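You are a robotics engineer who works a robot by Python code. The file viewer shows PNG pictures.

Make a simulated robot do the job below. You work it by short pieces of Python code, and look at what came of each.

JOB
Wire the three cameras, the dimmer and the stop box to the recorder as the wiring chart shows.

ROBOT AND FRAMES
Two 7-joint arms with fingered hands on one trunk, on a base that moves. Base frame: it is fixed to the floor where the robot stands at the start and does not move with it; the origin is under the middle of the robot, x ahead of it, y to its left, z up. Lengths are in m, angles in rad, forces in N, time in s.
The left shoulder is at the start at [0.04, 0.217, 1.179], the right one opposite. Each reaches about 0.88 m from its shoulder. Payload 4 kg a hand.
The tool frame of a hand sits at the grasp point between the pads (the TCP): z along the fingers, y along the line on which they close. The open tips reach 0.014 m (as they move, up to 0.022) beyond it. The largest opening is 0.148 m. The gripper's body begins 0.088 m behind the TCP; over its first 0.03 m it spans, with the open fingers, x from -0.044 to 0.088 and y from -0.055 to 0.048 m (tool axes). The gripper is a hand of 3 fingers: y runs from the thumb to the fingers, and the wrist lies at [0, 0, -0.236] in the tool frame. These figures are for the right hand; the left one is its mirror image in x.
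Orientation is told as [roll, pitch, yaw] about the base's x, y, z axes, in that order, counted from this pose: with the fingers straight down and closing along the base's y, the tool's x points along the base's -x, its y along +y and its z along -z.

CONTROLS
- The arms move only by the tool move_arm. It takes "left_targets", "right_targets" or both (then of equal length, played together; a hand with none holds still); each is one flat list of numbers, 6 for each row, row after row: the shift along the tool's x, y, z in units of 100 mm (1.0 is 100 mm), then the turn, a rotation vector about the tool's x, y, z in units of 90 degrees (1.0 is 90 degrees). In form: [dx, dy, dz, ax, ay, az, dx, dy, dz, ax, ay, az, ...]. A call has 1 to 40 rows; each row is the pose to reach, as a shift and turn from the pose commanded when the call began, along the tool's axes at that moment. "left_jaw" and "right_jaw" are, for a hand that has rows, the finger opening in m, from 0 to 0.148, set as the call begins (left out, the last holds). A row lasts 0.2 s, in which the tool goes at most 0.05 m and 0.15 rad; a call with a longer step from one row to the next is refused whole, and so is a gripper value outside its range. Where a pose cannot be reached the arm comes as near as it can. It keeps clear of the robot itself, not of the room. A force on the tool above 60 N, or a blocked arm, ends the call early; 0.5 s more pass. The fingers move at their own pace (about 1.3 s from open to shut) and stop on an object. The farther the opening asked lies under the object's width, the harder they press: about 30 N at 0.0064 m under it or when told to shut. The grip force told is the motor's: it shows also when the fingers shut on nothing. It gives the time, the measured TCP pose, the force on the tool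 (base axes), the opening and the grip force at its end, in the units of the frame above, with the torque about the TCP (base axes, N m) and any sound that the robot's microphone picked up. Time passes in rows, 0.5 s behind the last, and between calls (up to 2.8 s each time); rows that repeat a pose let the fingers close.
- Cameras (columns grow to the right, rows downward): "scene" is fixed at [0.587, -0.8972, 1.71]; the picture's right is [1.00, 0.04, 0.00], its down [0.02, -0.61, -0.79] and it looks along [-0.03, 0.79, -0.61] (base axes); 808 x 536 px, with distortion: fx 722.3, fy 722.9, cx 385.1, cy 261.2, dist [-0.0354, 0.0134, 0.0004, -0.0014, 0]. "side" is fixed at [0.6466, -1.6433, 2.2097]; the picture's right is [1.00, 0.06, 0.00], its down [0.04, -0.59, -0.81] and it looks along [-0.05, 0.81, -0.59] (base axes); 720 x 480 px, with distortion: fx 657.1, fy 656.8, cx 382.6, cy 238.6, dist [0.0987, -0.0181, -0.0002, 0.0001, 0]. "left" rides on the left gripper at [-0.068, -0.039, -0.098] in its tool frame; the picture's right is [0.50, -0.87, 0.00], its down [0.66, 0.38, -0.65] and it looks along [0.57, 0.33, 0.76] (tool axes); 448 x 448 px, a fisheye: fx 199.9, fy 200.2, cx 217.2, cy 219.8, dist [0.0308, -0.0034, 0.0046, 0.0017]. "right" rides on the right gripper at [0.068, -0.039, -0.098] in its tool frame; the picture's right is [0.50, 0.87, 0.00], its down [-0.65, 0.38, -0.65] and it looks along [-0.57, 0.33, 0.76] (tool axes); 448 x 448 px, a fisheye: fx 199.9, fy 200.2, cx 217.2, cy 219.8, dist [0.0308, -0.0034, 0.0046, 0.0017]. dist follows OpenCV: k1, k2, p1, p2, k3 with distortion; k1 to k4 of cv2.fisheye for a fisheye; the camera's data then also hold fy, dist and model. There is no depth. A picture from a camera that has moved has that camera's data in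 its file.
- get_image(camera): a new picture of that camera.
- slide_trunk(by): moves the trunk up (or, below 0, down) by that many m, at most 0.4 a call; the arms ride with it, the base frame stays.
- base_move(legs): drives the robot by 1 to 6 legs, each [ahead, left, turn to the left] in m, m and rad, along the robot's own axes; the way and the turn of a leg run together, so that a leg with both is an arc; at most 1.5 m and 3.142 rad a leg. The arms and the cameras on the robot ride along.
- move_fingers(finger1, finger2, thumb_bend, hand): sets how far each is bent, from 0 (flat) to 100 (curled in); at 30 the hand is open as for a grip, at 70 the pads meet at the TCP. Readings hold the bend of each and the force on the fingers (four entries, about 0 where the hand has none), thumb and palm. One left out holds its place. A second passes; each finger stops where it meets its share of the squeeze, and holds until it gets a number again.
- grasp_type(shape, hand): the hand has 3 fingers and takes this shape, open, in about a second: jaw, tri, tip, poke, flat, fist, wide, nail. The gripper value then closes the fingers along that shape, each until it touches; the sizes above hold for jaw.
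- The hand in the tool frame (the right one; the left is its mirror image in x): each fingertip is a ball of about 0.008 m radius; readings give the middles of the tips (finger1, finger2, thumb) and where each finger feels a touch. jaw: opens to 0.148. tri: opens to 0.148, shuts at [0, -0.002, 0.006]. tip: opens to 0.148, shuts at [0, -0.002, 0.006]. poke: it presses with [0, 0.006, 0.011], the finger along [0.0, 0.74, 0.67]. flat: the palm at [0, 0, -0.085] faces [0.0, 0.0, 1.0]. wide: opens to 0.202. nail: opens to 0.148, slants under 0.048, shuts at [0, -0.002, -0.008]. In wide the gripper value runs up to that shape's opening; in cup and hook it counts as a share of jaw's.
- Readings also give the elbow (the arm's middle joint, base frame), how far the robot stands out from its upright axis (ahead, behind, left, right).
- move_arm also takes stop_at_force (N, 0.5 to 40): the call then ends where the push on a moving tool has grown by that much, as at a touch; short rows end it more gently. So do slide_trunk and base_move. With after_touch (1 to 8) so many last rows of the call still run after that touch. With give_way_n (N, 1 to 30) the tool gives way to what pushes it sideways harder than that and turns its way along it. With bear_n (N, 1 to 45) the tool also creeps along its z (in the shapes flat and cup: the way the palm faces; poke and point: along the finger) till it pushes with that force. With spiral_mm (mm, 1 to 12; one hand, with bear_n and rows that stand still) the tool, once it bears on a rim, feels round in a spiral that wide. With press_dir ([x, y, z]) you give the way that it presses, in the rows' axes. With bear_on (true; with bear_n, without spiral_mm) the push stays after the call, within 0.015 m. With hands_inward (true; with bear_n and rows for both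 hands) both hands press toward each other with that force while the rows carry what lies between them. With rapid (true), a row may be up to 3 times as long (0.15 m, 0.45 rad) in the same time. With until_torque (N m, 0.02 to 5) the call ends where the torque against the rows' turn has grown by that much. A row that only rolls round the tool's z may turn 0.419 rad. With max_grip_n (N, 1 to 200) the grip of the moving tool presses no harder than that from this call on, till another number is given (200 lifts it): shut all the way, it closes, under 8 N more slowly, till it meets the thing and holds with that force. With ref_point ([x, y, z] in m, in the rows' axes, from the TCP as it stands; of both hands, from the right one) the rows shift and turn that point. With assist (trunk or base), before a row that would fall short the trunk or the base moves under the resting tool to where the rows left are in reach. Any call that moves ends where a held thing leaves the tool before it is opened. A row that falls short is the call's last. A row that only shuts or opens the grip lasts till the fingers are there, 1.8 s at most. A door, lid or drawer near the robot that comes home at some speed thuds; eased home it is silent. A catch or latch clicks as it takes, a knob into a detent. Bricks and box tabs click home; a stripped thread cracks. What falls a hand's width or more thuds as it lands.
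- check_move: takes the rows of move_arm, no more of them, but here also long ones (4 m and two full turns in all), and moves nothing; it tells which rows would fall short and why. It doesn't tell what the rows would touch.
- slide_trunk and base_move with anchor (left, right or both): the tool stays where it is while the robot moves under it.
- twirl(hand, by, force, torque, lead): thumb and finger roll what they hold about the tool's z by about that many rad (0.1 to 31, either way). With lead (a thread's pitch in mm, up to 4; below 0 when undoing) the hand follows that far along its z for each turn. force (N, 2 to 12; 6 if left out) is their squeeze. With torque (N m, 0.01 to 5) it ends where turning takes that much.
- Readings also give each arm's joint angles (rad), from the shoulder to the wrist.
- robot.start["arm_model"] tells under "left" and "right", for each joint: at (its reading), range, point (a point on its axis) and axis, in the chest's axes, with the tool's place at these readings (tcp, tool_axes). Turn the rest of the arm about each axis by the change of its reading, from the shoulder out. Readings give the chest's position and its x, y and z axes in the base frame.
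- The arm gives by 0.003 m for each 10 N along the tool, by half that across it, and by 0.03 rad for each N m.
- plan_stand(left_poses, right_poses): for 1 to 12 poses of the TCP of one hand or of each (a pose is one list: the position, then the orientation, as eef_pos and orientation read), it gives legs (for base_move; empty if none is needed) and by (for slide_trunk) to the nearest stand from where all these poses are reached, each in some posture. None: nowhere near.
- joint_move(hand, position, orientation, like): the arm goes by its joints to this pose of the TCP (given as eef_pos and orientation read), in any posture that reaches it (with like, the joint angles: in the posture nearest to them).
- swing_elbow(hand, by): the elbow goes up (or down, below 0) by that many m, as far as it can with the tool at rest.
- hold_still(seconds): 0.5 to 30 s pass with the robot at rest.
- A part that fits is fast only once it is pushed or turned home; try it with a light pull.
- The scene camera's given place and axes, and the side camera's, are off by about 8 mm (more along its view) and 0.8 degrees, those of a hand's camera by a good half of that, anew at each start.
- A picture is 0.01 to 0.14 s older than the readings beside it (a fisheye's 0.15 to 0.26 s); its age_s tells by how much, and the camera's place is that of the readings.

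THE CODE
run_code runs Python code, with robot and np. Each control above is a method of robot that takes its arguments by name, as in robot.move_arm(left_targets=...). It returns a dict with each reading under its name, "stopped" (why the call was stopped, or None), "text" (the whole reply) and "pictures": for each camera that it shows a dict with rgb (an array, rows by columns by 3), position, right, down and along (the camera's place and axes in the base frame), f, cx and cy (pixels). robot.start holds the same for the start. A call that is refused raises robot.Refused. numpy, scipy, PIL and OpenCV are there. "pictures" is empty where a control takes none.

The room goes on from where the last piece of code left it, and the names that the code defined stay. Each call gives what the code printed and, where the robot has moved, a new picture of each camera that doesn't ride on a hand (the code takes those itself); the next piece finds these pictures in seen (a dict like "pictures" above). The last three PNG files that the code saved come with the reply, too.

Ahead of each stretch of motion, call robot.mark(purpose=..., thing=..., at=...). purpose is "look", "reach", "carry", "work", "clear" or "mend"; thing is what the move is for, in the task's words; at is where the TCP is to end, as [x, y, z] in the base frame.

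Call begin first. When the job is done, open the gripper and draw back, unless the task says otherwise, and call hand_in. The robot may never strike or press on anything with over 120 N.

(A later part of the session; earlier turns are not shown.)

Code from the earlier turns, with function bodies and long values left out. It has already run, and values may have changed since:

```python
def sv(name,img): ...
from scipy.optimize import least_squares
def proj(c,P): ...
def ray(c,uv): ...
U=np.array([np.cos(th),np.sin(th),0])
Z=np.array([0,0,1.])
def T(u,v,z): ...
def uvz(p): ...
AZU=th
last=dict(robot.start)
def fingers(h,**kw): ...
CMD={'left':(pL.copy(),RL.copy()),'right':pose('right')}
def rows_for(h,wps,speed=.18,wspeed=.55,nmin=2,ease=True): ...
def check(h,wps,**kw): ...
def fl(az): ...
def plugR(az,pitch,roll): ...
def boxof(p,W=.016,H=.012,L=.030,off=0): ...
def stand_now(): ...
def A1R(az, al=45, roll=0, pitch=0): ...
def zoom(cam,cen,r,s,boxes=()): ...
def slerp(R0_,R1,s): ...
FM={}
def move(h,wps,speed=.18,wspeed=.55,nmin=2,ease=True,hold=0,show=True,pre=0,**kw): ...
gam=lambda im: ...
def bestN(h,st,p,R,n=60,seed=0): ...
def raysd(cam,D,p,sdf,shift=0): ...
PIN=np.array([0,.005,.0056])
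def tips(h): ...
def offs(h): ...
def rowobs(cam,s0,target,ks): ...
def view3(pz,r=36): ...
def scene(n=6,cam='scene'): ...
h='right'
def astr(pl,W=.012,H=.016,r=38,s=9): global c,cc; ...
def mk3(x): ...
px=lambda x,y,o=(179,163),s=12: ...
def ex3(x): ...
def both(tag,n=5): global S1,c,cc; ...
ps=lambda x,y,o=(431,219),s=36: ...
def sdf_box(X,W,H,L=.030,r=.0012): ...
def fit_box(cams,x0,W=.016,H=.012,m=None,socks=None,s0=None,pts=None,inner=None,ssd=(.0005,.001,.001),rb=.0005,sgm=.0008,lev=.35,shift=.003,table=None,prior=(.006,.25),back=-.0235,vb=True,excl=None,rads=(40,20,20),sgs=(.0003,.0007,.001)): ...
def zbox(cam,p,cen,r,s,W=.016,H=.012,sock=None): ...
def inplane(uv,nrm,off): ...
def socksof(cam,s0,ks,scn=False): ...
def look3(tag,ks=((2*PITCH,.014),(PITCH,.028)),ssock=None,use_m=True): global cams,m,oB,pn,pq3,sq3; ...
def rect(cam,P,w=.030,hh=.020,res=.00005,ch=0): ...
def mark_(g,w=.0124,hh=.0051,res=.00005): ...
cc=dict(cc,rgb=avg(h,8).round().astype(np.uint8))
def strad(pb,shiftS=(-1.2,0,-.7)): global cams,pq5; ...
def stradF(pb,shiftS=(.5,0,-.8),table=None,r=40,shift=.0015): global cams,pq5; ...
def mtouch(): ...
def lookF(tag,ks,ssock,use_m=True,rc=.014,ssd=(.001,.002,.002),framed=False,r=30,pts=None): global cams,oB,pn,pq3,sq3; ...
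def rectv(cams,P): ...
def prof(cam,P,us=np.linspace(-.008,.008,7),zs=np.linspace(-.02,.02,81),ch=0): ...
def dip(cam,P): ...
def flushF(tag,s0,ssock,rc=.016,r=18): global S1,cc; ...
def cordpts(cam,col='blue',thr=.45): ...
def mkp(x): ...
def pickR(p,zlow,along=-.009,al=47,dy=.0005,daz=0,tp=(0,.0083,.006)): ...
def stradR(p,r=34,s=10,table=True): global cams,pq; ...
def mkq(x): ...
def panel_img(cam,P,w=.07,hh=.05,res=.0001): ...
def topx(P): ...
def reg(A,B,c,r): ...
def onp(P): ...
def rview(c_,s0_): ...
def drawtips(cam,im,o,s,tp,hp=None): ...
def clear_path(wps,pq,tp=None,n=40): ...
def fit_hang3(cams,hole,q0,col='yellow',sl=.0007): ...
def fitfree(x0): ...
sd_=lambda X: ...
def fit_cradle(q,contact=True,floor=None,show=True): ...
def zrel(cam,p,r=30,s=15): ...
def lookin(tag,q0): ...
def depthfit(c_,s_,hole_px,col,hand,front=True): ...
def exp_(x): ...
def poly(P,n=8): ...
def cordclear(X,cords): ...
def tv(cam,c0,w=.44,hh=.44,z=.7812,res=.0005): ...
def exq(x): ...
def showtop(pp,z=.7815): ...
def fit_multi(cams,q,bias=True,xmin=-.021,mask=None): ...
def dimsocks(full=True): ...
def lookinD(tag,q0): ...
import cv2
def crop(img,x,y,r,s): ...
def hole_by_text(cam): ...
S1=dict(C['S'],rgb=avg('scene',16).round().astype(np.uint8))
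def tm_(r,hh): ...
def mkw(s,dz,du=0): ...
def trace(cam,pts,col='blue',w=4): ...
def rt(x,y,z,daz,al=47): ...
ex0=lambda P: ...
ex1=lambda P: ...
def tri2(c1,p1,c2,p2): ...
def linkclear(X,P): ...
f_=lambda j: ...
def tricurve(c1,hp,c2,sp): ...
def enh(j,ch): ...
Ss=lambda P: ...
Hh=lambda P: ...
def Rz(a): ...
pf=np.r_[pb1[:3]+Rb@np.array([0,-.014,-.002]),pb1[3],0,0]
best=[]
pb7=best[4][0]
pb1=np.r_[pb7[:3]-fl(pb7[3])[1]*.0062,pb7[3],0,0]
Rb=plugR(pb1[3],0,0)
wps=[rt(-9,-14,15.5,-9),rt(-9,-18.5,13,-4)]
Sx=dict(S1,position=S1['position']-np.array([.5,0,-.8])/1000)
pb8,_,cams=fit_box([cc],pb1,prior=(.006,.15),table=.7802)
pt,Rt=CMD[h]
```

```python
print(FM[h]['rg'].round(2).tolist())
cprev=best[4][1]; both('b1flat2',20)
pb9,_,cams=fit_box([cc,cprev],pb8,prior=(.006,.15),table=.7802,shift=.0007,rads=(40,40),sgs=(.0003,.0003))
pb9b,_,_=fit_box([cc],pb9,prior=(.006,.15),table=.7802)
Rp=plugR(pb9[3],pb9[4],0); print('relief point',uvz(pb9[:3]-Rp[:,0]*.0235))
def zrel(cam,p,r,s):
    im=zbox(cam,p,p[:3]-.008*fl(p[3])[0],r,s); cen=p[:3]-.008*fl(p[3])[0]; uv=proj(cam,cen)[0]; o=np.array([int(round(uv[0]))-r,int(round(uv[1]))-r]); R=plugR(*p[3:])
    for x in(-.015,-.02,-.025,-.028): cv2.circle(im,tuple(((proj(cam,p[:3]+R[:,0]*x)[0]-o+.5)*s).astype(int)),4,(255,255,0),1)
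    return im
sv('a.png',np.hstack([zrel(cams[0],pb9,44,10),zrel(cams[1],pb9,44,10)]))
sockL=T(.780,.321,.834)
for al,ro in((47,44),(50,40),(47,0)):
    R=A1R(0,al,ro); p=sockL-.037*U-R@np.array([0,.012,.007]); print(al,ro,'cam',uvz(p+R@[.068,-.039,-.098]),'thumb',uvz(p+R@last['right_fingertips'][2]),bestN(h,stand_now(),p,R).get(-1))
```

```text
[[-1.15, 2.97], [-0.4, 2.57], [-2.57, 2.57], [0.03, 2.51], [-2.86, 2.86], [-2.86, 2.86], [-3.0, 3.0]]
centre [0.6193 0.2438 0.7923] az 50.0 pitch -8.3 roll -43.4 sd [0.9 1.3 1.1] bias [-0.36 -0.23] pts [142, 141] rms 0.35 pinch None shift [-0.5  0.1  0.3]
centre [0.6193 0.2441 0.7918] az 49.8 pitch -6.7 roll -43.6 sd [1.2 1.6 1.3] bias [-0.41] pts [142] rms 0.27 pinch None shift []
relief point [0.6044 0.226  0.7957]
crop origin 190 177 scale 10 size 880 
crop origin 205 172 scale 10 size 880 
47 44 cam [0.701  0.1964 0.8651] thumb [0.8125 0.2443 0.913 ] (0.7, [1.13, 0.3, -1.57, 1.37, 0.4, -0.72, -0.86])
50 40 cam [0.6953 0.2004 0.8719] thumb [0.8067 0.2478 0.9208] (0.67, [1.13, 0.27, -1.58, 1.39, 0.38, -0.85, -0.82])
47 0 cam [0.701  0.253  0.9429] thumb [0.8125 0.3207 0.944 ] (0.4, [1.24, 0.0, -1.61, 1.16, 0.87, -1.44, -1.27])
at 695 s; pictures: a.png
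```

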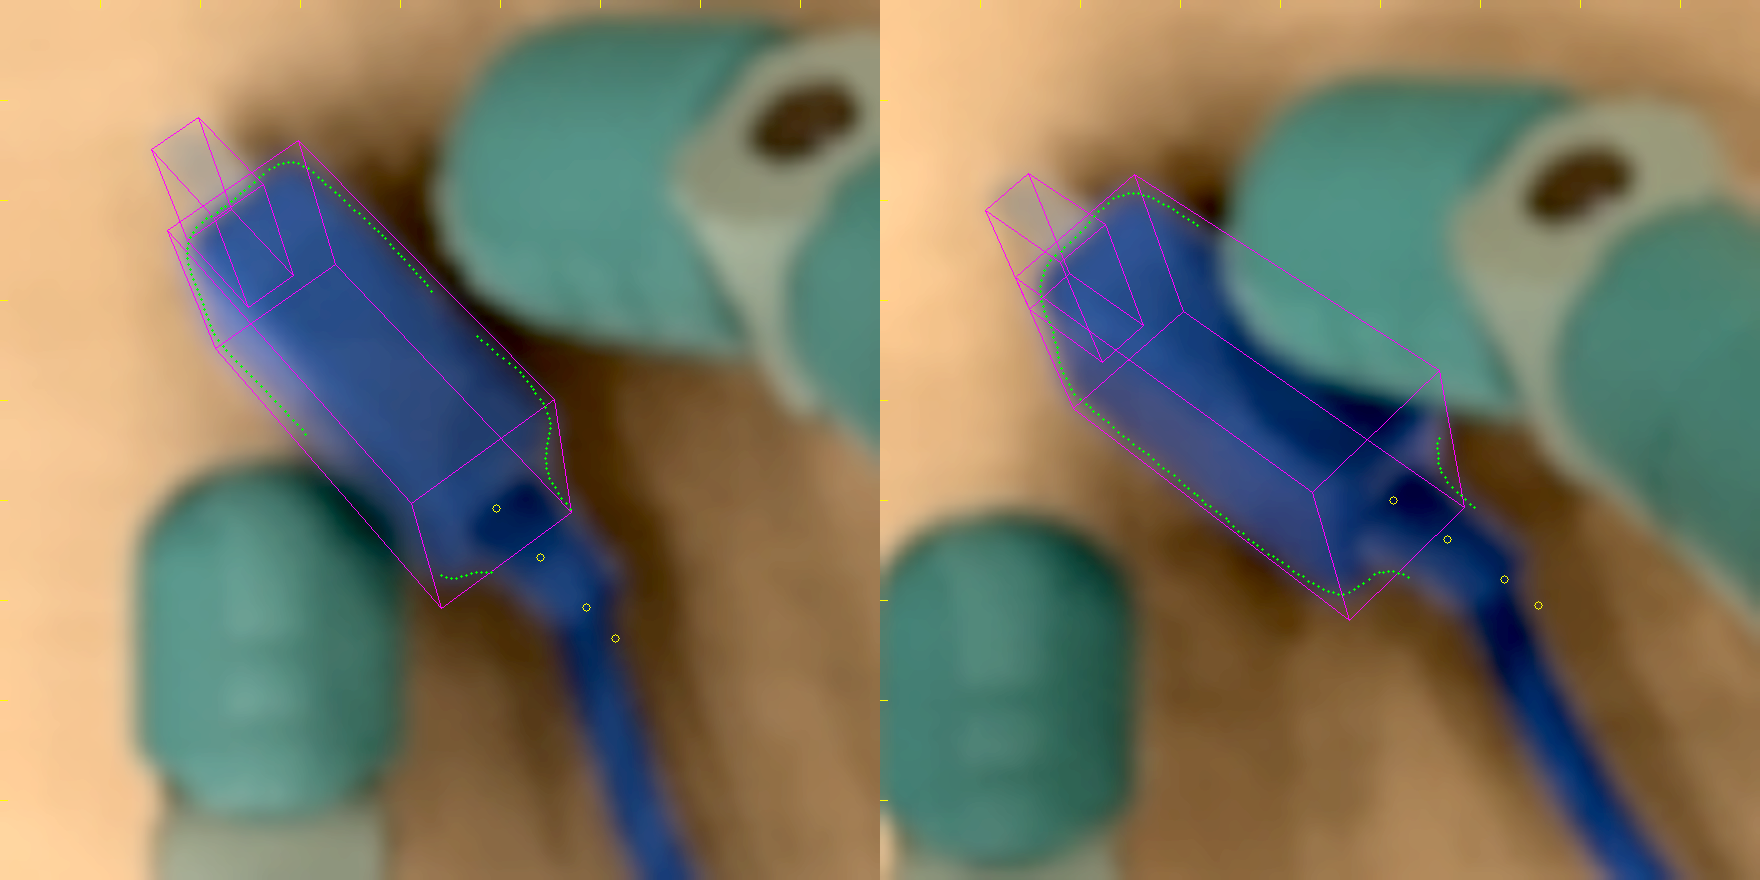

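```python
print(PIN); pb9m=pb9b.copy(); pb9m[4]=np.radians(-6); pb9m[2]=.7914
Rp=plugR(pb9m[3],pb9m[4],0); Prel=pb9m[:3]-Rp[:,0]*.0232; azb=np.degrees(pb9m[3]-AZU); Rb=plugR(pb9m[3],0,0)
Rk=A1R(azb-2,50,-5,-6); pk=Prel-Rk@PIN
p0,R0_=CMD[h]
wps=[(p0+Rb@np.array([-.005,.005,0]),slerp(R0_,Rk,.3)),(pk+Rb@np.array([0,0,.005]),slerp(R0_,Rk,.9)),(pk,Rk)]
print('tips at end',((pk+np.array(last['right_fingertips'])@Rk.T-Prel)@Rb*1e3).round(1),(pk+np.array(last['right_fingertips'])@Rk.T)[:2,2],uvz(Prel))
bx=np.array([pb9m[:3]+plugR(*pb9m[3:])@np.array([x,y,z])/1000 for x in np.linspace(-15,15,11) for y in(-8,0,8) for z in(-6,0,6)])
print(linkclear(rows_for(h,wps,speed=.025),bx))
robot.mark(purpose='reach',thing='tail of the blue plug',at=[float(x) for x in pk])
r=move(h,wps,speed=.025,hold=1); tips(h)
cp2=cc; both('b1rel',16); Sx=dict(S1,position=S1['position']-np.array([.5,0,-.8])/1000)
pb10,_,cams=fit_box([cc,cp2,cprev],pb9m,prior=(.006,.15),table=.7802,shift=.0007,rads=(40,40,40),sgs=(.0003,.0003,.0003))
pt,Rt=CMD[h]; Prel=pb10[:3]-plugR(*pb10[3:])[:,0]*.0232; print('PIN rel relief',((pt+Rt@PIN-Prel)@Rb*1e3).round(1))
sv('a.png',np.hstack([zrel(cams[0],pb10,44,10),zrel(Sx,pb10,22,20)]))
```

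```text
[0.     0.005  0.0056]
tips at end [[ -4.5 -19.4  -2.6]
 [ -3.3  17.7  -5.2]
 [ 71.4   6.6 100. ]] [0.7912 0.7887] [0.6045 0.2265 0.7938]
[[3. 2. 3. 6. 7. 7.]
 [2. 2. 1. 3. 5. 5.]]
t 696.9 right uvz [0.6039 0.2283 0.8007] F [-0.9  0.9  0.6] w 0.1146 gf 0.0 q [ 1.04  0.62 -1.55  1.91  0.78 -1.   -2.15]
  rows 7 err mm [ 0.1  1.5 -0.6] rot [0.    0.002 0.003]
bend [63.0, 63.0, 19.0] rho [0.0221 0.0207 0.1159] z [ 0.0059  0.0056 -0.0172] ff [0.0, 1.0, 0.1, 0.0, 0.0, 0.0] sep 37.2 touch [None, [-0.0211, 0.0174, 0.011], None]
centre [0.6189 0.2437 0.7927] az 49.9 pitch -7.5 roll -44.3 sd [0.6 0.9 0.9] bias [-0.59 -0.38 -0.24] pts [190, 159, 143] rms 0.36 pinch None shift [ 0.5 -0.1 -0.1 -0.1  0.1  0.1]
PIN rel relief [ 0.6 -0.  -1.9]
crop origin 168 156 scale 10 size 880 
crop origin 331 181 scale 20 size 880
at 697 s; pictures: scene, side, a.png
```

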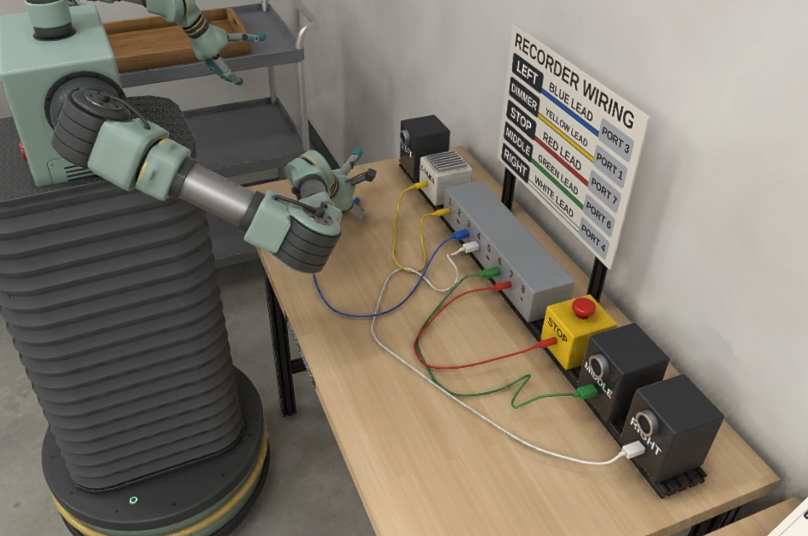

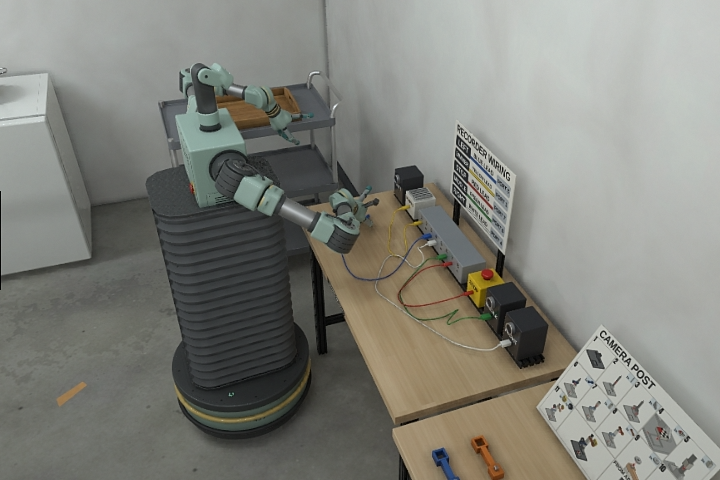

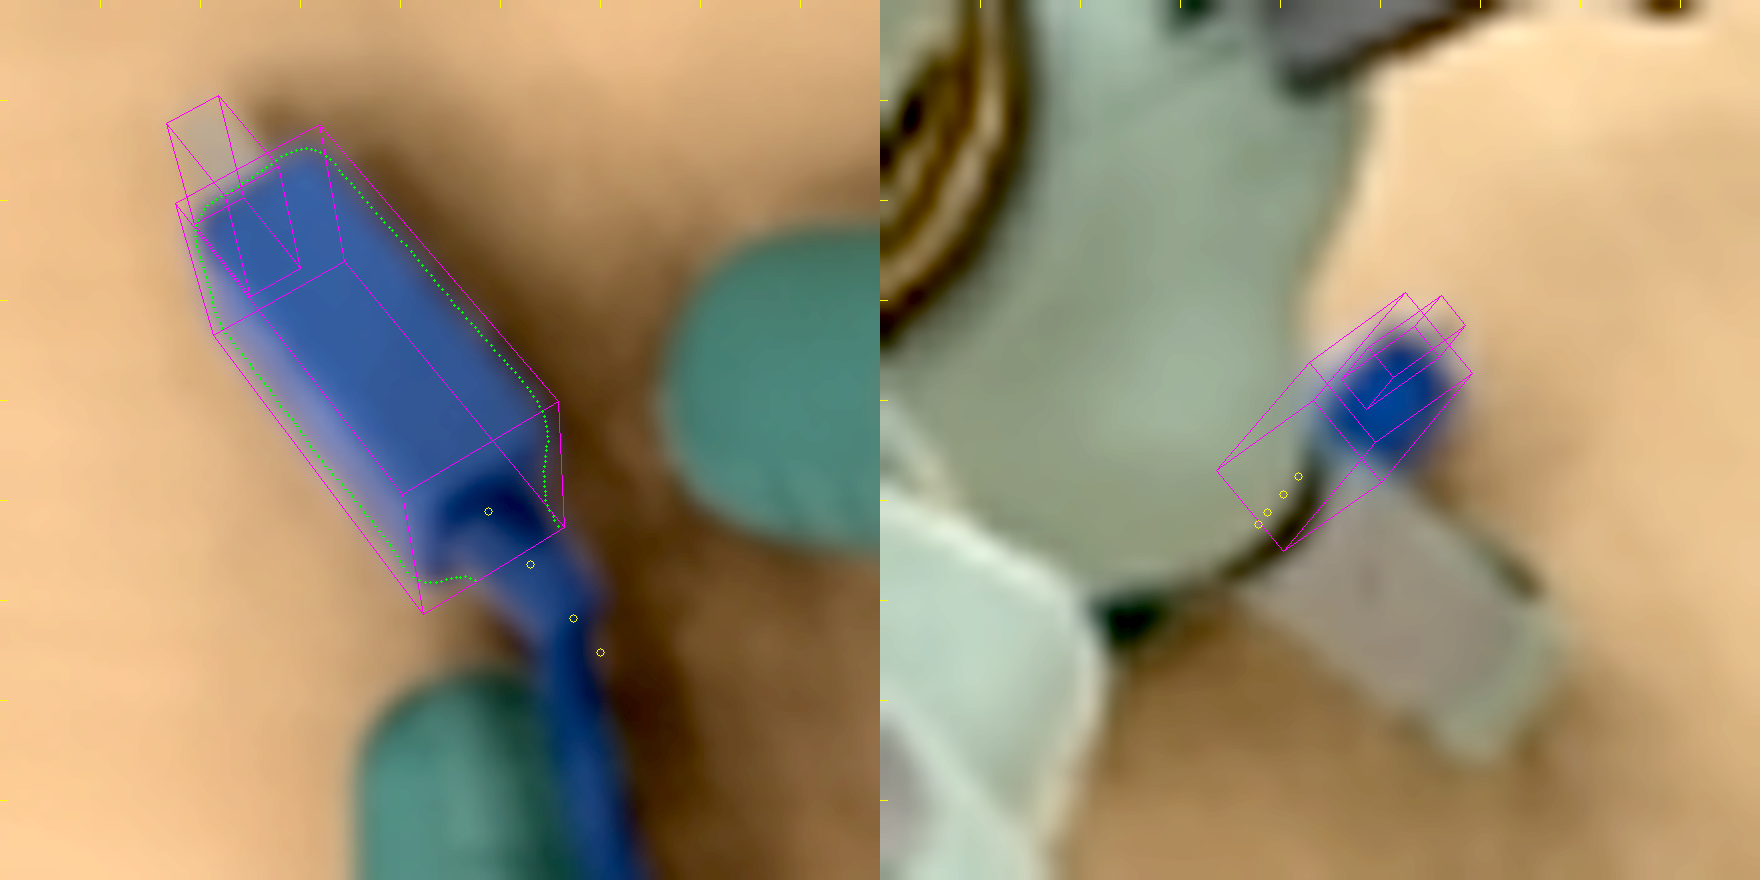

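```python
p0,R0_=CMD[h]
r=move(h,[(p0+Rb@np.array([-.0004,0,.0016]),R0_)],speed=.01); tips(h)
fingers(h,finger1=71,finger2=71); offs(h)
both('b1pinch2',12)
pb11,_,cams=fit_box([cc],pb10,prior=(.004,.15),m=mtouch(),sgm=.001)
sv('a.png',np.hstack([zrel(cams[0],pb11,44,10),gam(zoom(cc,pb11[:3]-.008*fl(pb11[3])[0],44,10))]))
```

```text
t 697.9 right uvz [0.602  0.2275 0.802 ] F [0.1 0.6 0.3] w 0.1146 gf 0.3 q [ 1.04  0.62 -1.55  1.92  0.78 -1.   -2.15]
  rows 2 err mm [-1.5  1.1 -0.9] rot [0.    0.003 0.004]
bend [63.0, 62.0, 19.0] rho [0.0221 0.0216 0.1159] z [ 0.0059  0.0052 -0.0172] ff [0.0, 0.1, 0.1, 0.0, 0.1, 0.0] sep 37.8 touch None
bend [71.0, 69.0, 19.0] rho [0.0057 0.011  0.1159] z [ 0.0049  0.006  -0.0172] ff [2.7, 1.3, 0.0, 0.0, 0.0, 0.1] sep 15.9 touch [[0.0011, 0.0048, 0.0117], [-0.007, 0.0012, 0.0135], None]
tips [[5.5, 1.4, 4.9], [-10.0, 4.7, 6.0]] touch-centre [-0.7 -0.1  7.2] below axis 4.9 F [-0.8 -0.1  0.3]
centre [0.6205 0.2483 0.7882] az 55.7 pitch -3.8 roll -35.7 sd [1.4 2.4 2.4] bias [-0.04] pts [143] rms 0.35 pinch [-21.1   0.8   3. ] shift []
crop origin 167 151 scale 10 size 880 
crop origin 167 151 scale 10 size 880
at 699 s; pictures: scene, side, a.png
```

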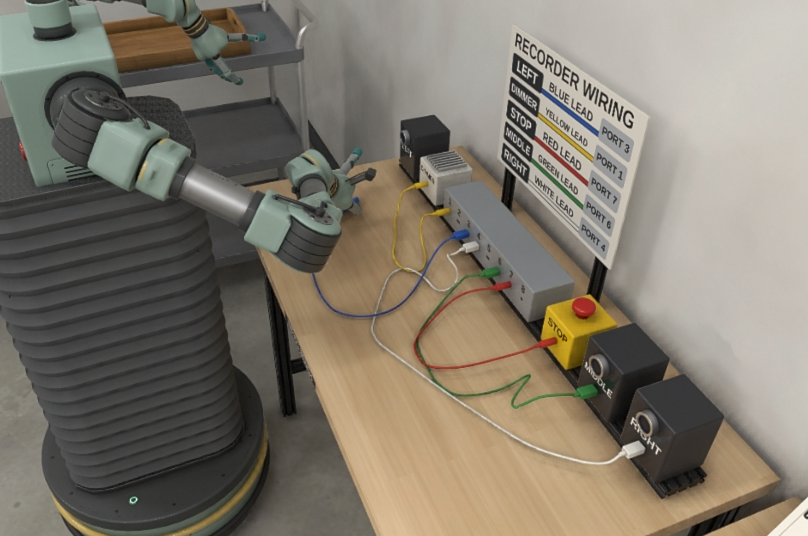

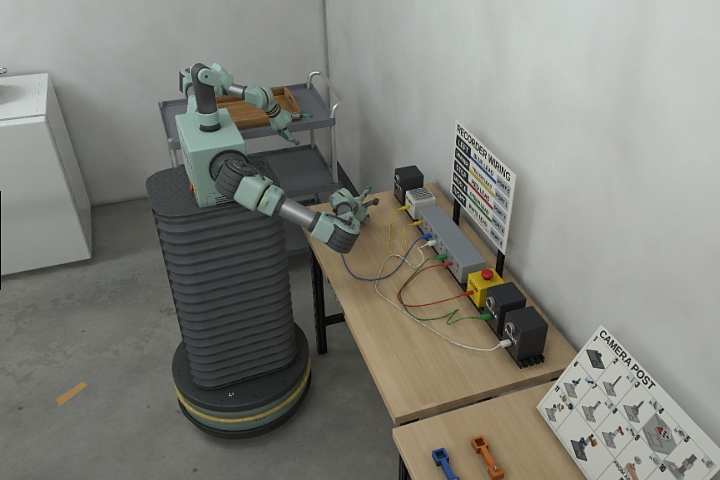

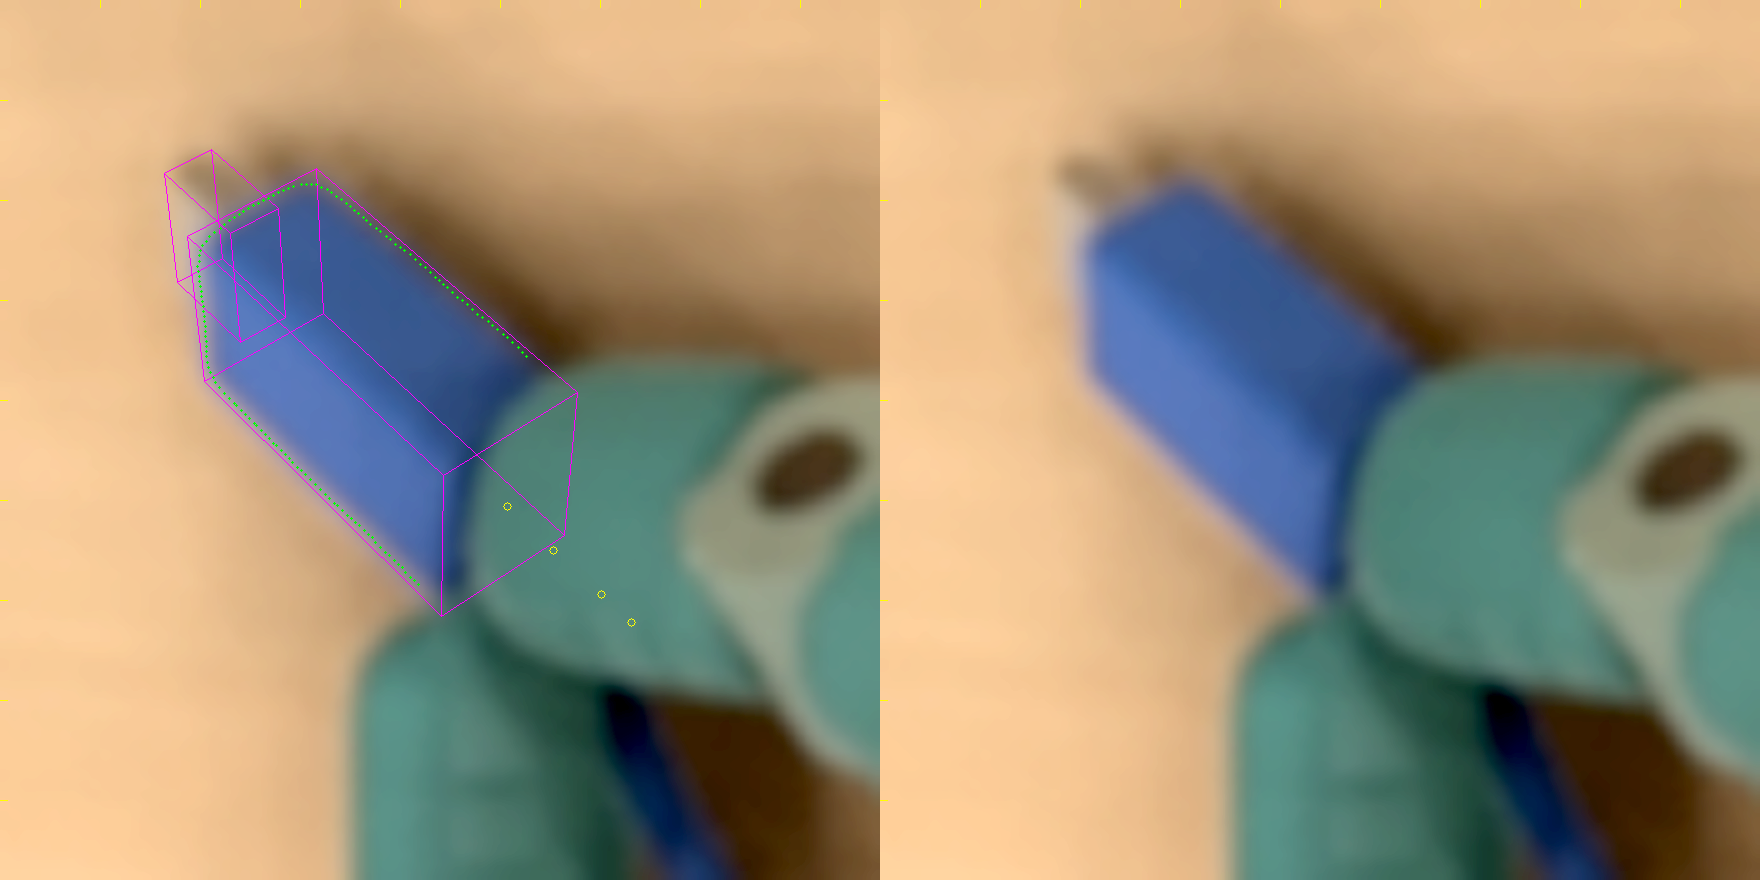

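```python
robot.mark(purpose='mend',thing='pinch on the tail of the blue plug',at=[float(x) for x in CMD[h][0]-Z*.004])
fingers(h,finger1=65,finger2=65)
both('b1rel2',16); Sx=dict(S1,position=S1['position']-np.array([.5,0,-.8])/1000)
pb12,_,cams=fit_box([cc],pb11,prior=(.006,.15),table=.7798)
pt,Rt=CMD[h]; Rb=plugR(pb12[3],0,0); Prel=pb12[:3]-plugR(*pb12[3:])[:,0]*.0232; print('PIN rel relief',((pt+Rt@PIN-Prel)@Rb*1e3).round(1),uvz(Prel)); print(((pt+np.array(last['right_fingertips'])@Rt.T-Prel)@Rb*1e3).round(1))
sv('a.png',np.hstack([zrel(cams[0],pb12,44,10),gam(zoom(cc,pb12[:3]-.008*fl(pb12[3])[0],44,10))]))
```

```text
bend [65.0, 65.0, 19.0] rho [0.0173 0.0165 0.1159] z [ 0.0059  0.0061 -0.0172] ff [0.0, 0.0, 0.0, 0.0, 0.0, 0.1] sep 29.9 touch None
centre [0.6195 0.2468 0.7903] az 53.5 pitch -3.9 roll -38.7 sd [1.  1.5 1.5] bias [-0.29] pts [188] rms 0.22 pinch None shift []
PIN rel relief [-2.5  0.1  3.5] [0.6058 0.2282 0.7919]
[[ -5.7 -15.2   2.7]
 [ -2.9  14.4  -0. ]
 [ 69.1   2.  103.5]]
crop origin 167 153 scale 10 size 880 
crop origin 167 153 scale 10 size 880
at 701 s; pictures: scene, side, a.png
```

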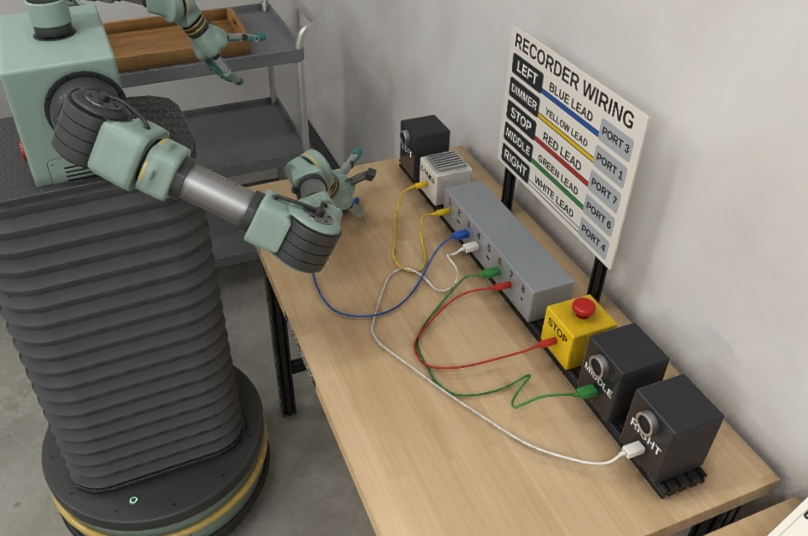

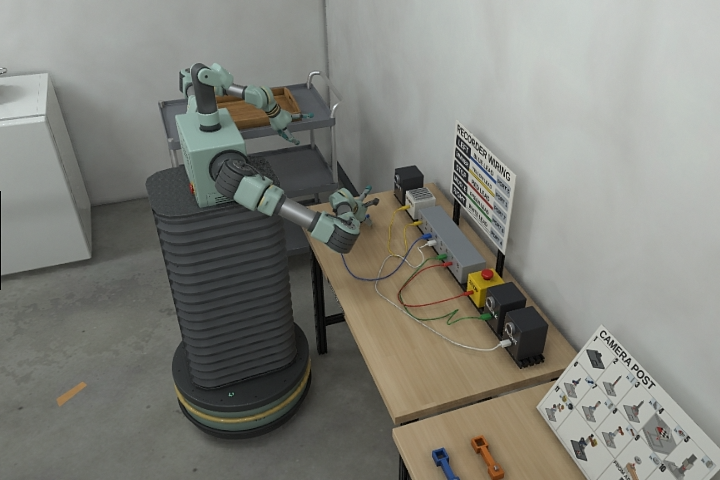

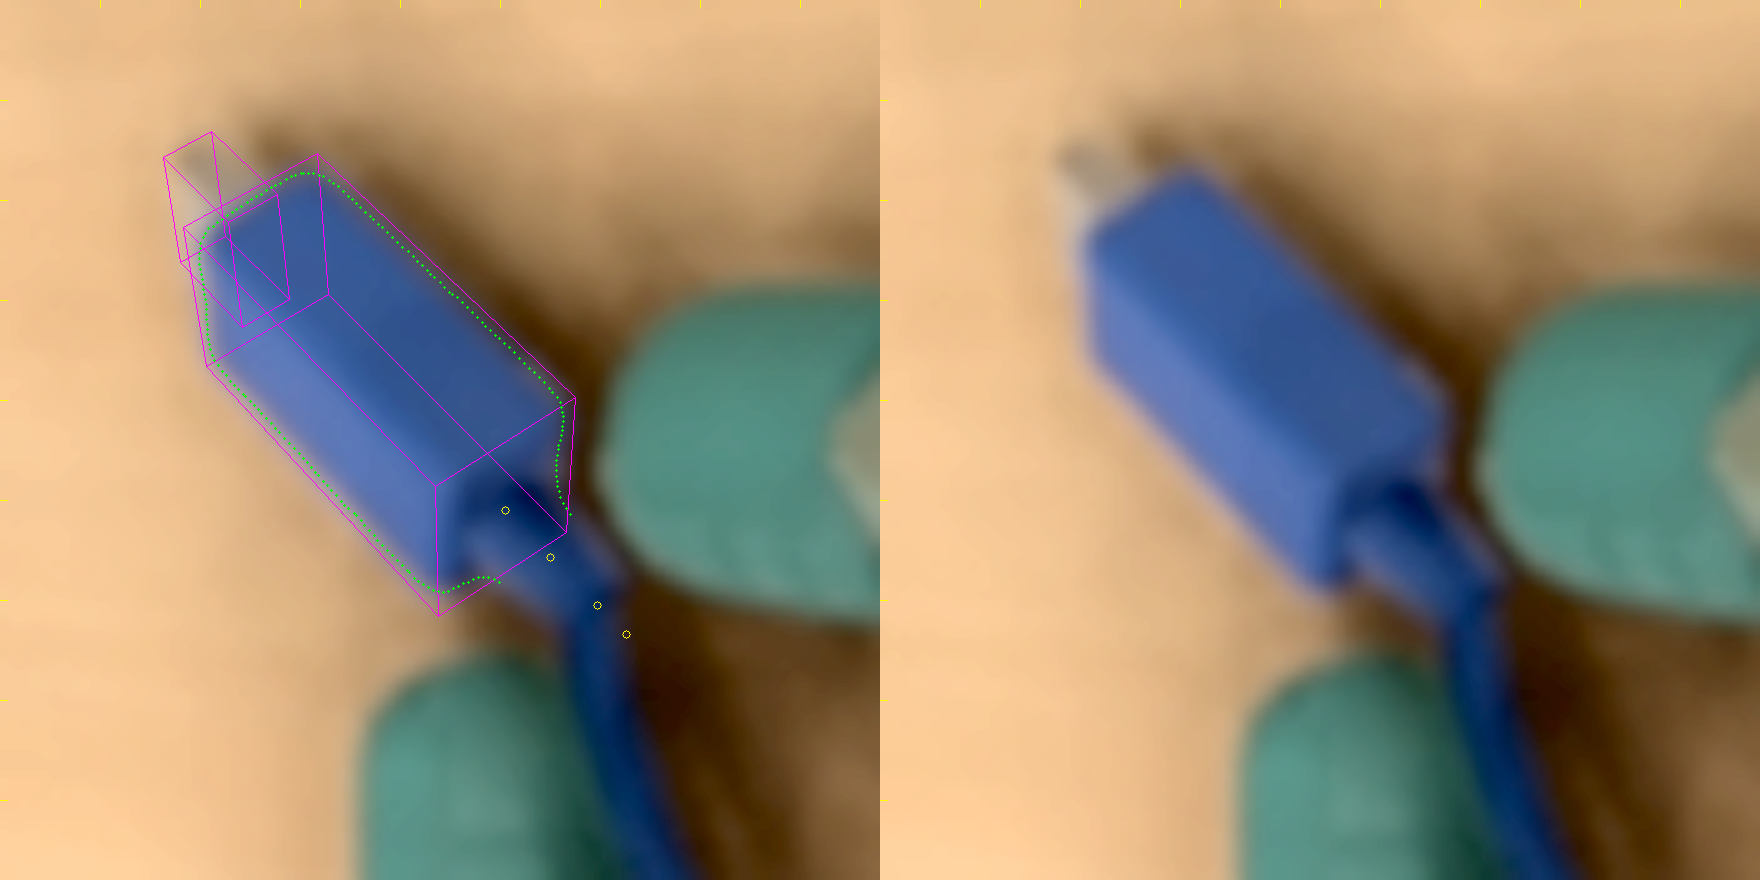

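```python
def fit_level(cam,p,table=.7802):
    P=cam['pts']; D=ray(cam,P); zc=lambda ro:table+.0068*abs(np.sin(ro))+.0048*abs(np.cos(ro))+.0012
    mk_=lambda q:np.r_[q[:2],zc(q[3]),q[2],0,q[3]]
    so=least_squares(lambda q:np.r_[(raysd(cam,D,mk_(q),lambda X:sdf_box(X,.016,.012),0)[0]-q[4])/.001,q[4]/.0004],[p[0],p[1],p[3],p[5],0],x_scale=[.001,.001,.05,.05,.001],loss='soft_l1')
    o=mk_(so.x); print('level fit',uvz(o[:3]),np.degrees(o[3:]-[AZU,0,0]).round(1),'bias %.2f rms %.2f'%(so.x[4]*1e3,np.sqrt(np.mean(so.fun**2)))); return o
pb13=fit_level(cams[0],pb12); Rb=plugR(pb13[3],0,0); azb=np.degrees(pb13[3]-AZU)
Rk=A1R(azb-2,47,0,0); t_=np.array(last['right_fingertips'])[:2]
Pt=pb13[:3]-Rb[:,0]*.0255; Pt[2]=.7896; pk=Pt-Rk@t_.mean(0)
print('move',((pk-CMD[h][0])@Rb*1e3).round(1),(pk+t_@Rk.T)[:,2],uvz(pb13[:3]))
r=move(h,[(pk,Rk)],speed=.012,hold=1); tips(h)
both('b1rel3',16)
pb14,_,cams=fit_box([cc],pb13,prior=(.006,.15),table=.7798); pb14=fit_level(cams[0],pb14)
pt,Rt=CMD[h]; Rb=plugR(pb14[3],0,0); print(((pt+np.array(last['right_fingertips'])@Rt.T-pb14[:3])@Rb*1e3).round(1))
sv('a.png',np.hstack([zrel(cams[0],pb14,44,10),gam(zoom(cc,pb14[:3]-.008*fl(pb14[3])[0],44,10))]))
```

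```text
level fit [0.6194 0.2474 0.7894] [ 51.4   0.  -38.4] bias -0.30 rms 0.24
move [ 1.8  1.1 -3.5] [0.7897 0.7895] [0.6194 0.2474 0.7894]
t 701.5 right uvz [0.6032 0.2297 0.7984] F [-1.   0.5 -0.1] w 0.1117 gf 0.0 q [ 1.02  0.65 -1.54  1.88  0.78 -0.83 -2.22]
  rows 3 err mm [-0.6  1.2 -1. ] rot [-0.004  0.     0.002]
bend [65.0, 65.0, 19.0] rho [0.0173 0.0176 0.1159] z [ 0.0059  0.0059 -0.0172] ff [0.1, 0.1, 0.1, 0.0, 0.0, 0.0] sep 30.7 touch None
centre [0.6195 0.2475 0.7902] az 54.3 pitch -3.2 roll -37.4 sd [1.1 1.5 1.3] bias [-0.26] pts [193] rms 0.19 pinch None shift []
level fit [0.6194 0.2483 0.7893] [ 52.2   0.  -37.1] bias -0.27 rms 0.21
[[-27.  -15.2   0.3]
 [-26.   15.5  -0.3]
 [ 41.2  -3.4 106.6]]
crop origin 168 153 scale 10 size 880 
crop origin 168 153 scale 10 size 880
at 702 s; pictures: scene, side, a.png
```

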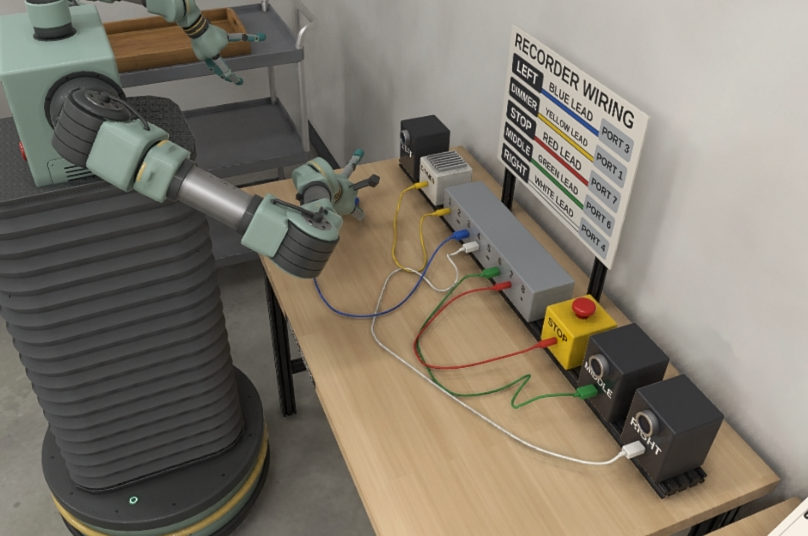

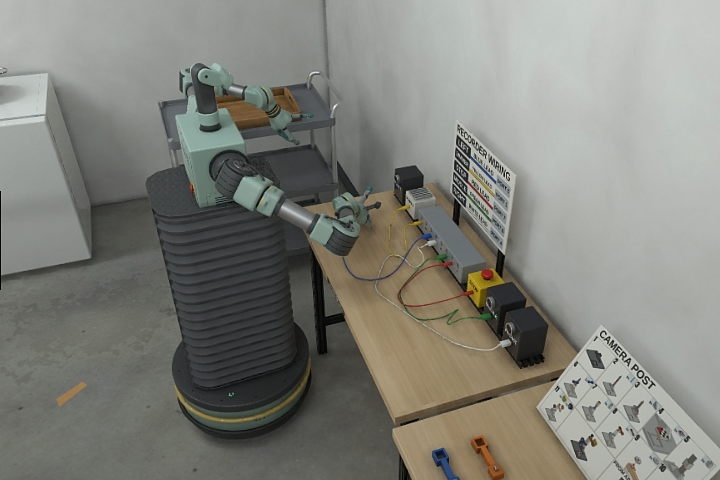

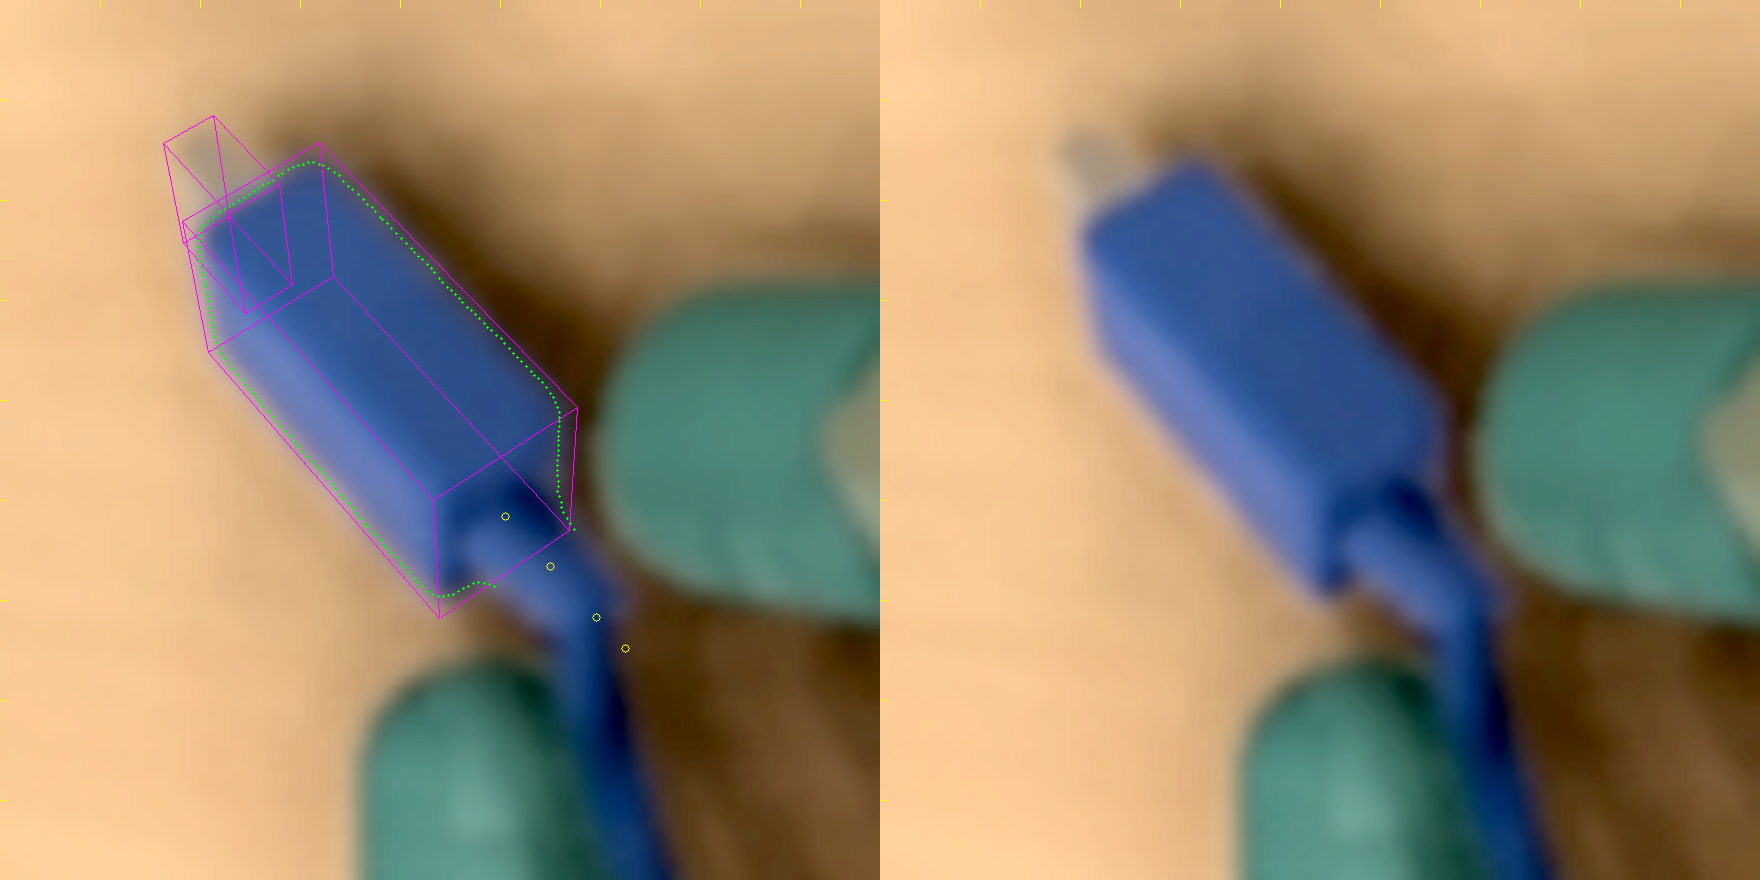

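```python
fingers(h,finger1=66,finger2=66)
pt,Rt=CMD[h]; t_=np.array(last['right_fingertips'])[:2]; print(((pt+t_@Rt.T-pb14[:3])@Rb*1e3).round(1))
Pt=pb14[:3]-Rb[:,0]*.0246; Pt[2]=.7895; pk=Pt-Rt@t_.mean(0); print('move',((pk-pt)@Rb*1e3).round(1))
r=move(h,[(pk,Rt)],speed=.008); tips(h)
ff=last['right_finger forces']
if max(ff[:2])<.5:
    fingers(h,finger1=71,finger2=71); offs(h)
both('b1pinch3',12)
pb11,_,cams=fit_box([cc],pb14,prior=(.004,.15),table=.7798)
sv('a.png',np.hstack([zrel(cams[0],pb11,44,10),gam(zoom(cc,pb11[:3]-.008*fl(pb11[3])[0],44,10))]))
```

```text
bend [66.0, 66.0, 19.0] rho [0.0151 0.0165 0.1159] z [ 0.0058  0.0061 -0.0172] ff [0.0, 0.0, 0.0, 0.0, 0.0, 0.0] sep 26.6 touch None
[[-27.3 -12.2  -0. ]
 [-25.8  14.3  -0.3]]
move [ 2.  -1.   0.3]
t 703.2 right uvz [0.6067 0.2306 0.8004] F [0.9 0.  0.3] w 0.1115 gf 0.0 q [ 1.03  0.64 -1.54  1.87  0.78 -0.83 -2.23]
  rows 2 err mm [0.9 1.2 0.7] rot [-0.005 -0.002  0.002]
bend [66.0, 66.0, 19.0] rho [0.0151 0.0165 0.1159] z [ 0.0058  0.0061 -0.0172] ff [0.0, 0.1, 0.0, 0.0, 0.0, 0.1] sep 26.6 touch None
bend [69.0, 69.0, 19.0] rho [0.0099 0.0098 0.1159] z [ 0.0064  0.0065 -0.0172] ff [6.0, 4.7, 0.1, 0.1, 0.0, 0.1] sep 17.7 touch [[0.0033, 0.0048, 0.0075], [-0.0052, 0.0029, 0.0096], None]
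tips [[9.1, 3.9, 6.4], [-8.6, 4.7, 6.5]] touch-centre [-1.2 -0.5  2.1] below axis 1.1 F [-0.3  0.3 -0.1]
centre [0.6226 0.2512 0.7902] az 55.0 pitch -3.1 roll -35.8 sd [1.6 2.3 2. ] bias [-0.26] pts [143] rms 0.16 pinch None shift []
crop origin 166 151 scale 10 size 880 
crop origin 166 151 scale 10 size 880
at 704 s; pictures: scene, side, a.png
```

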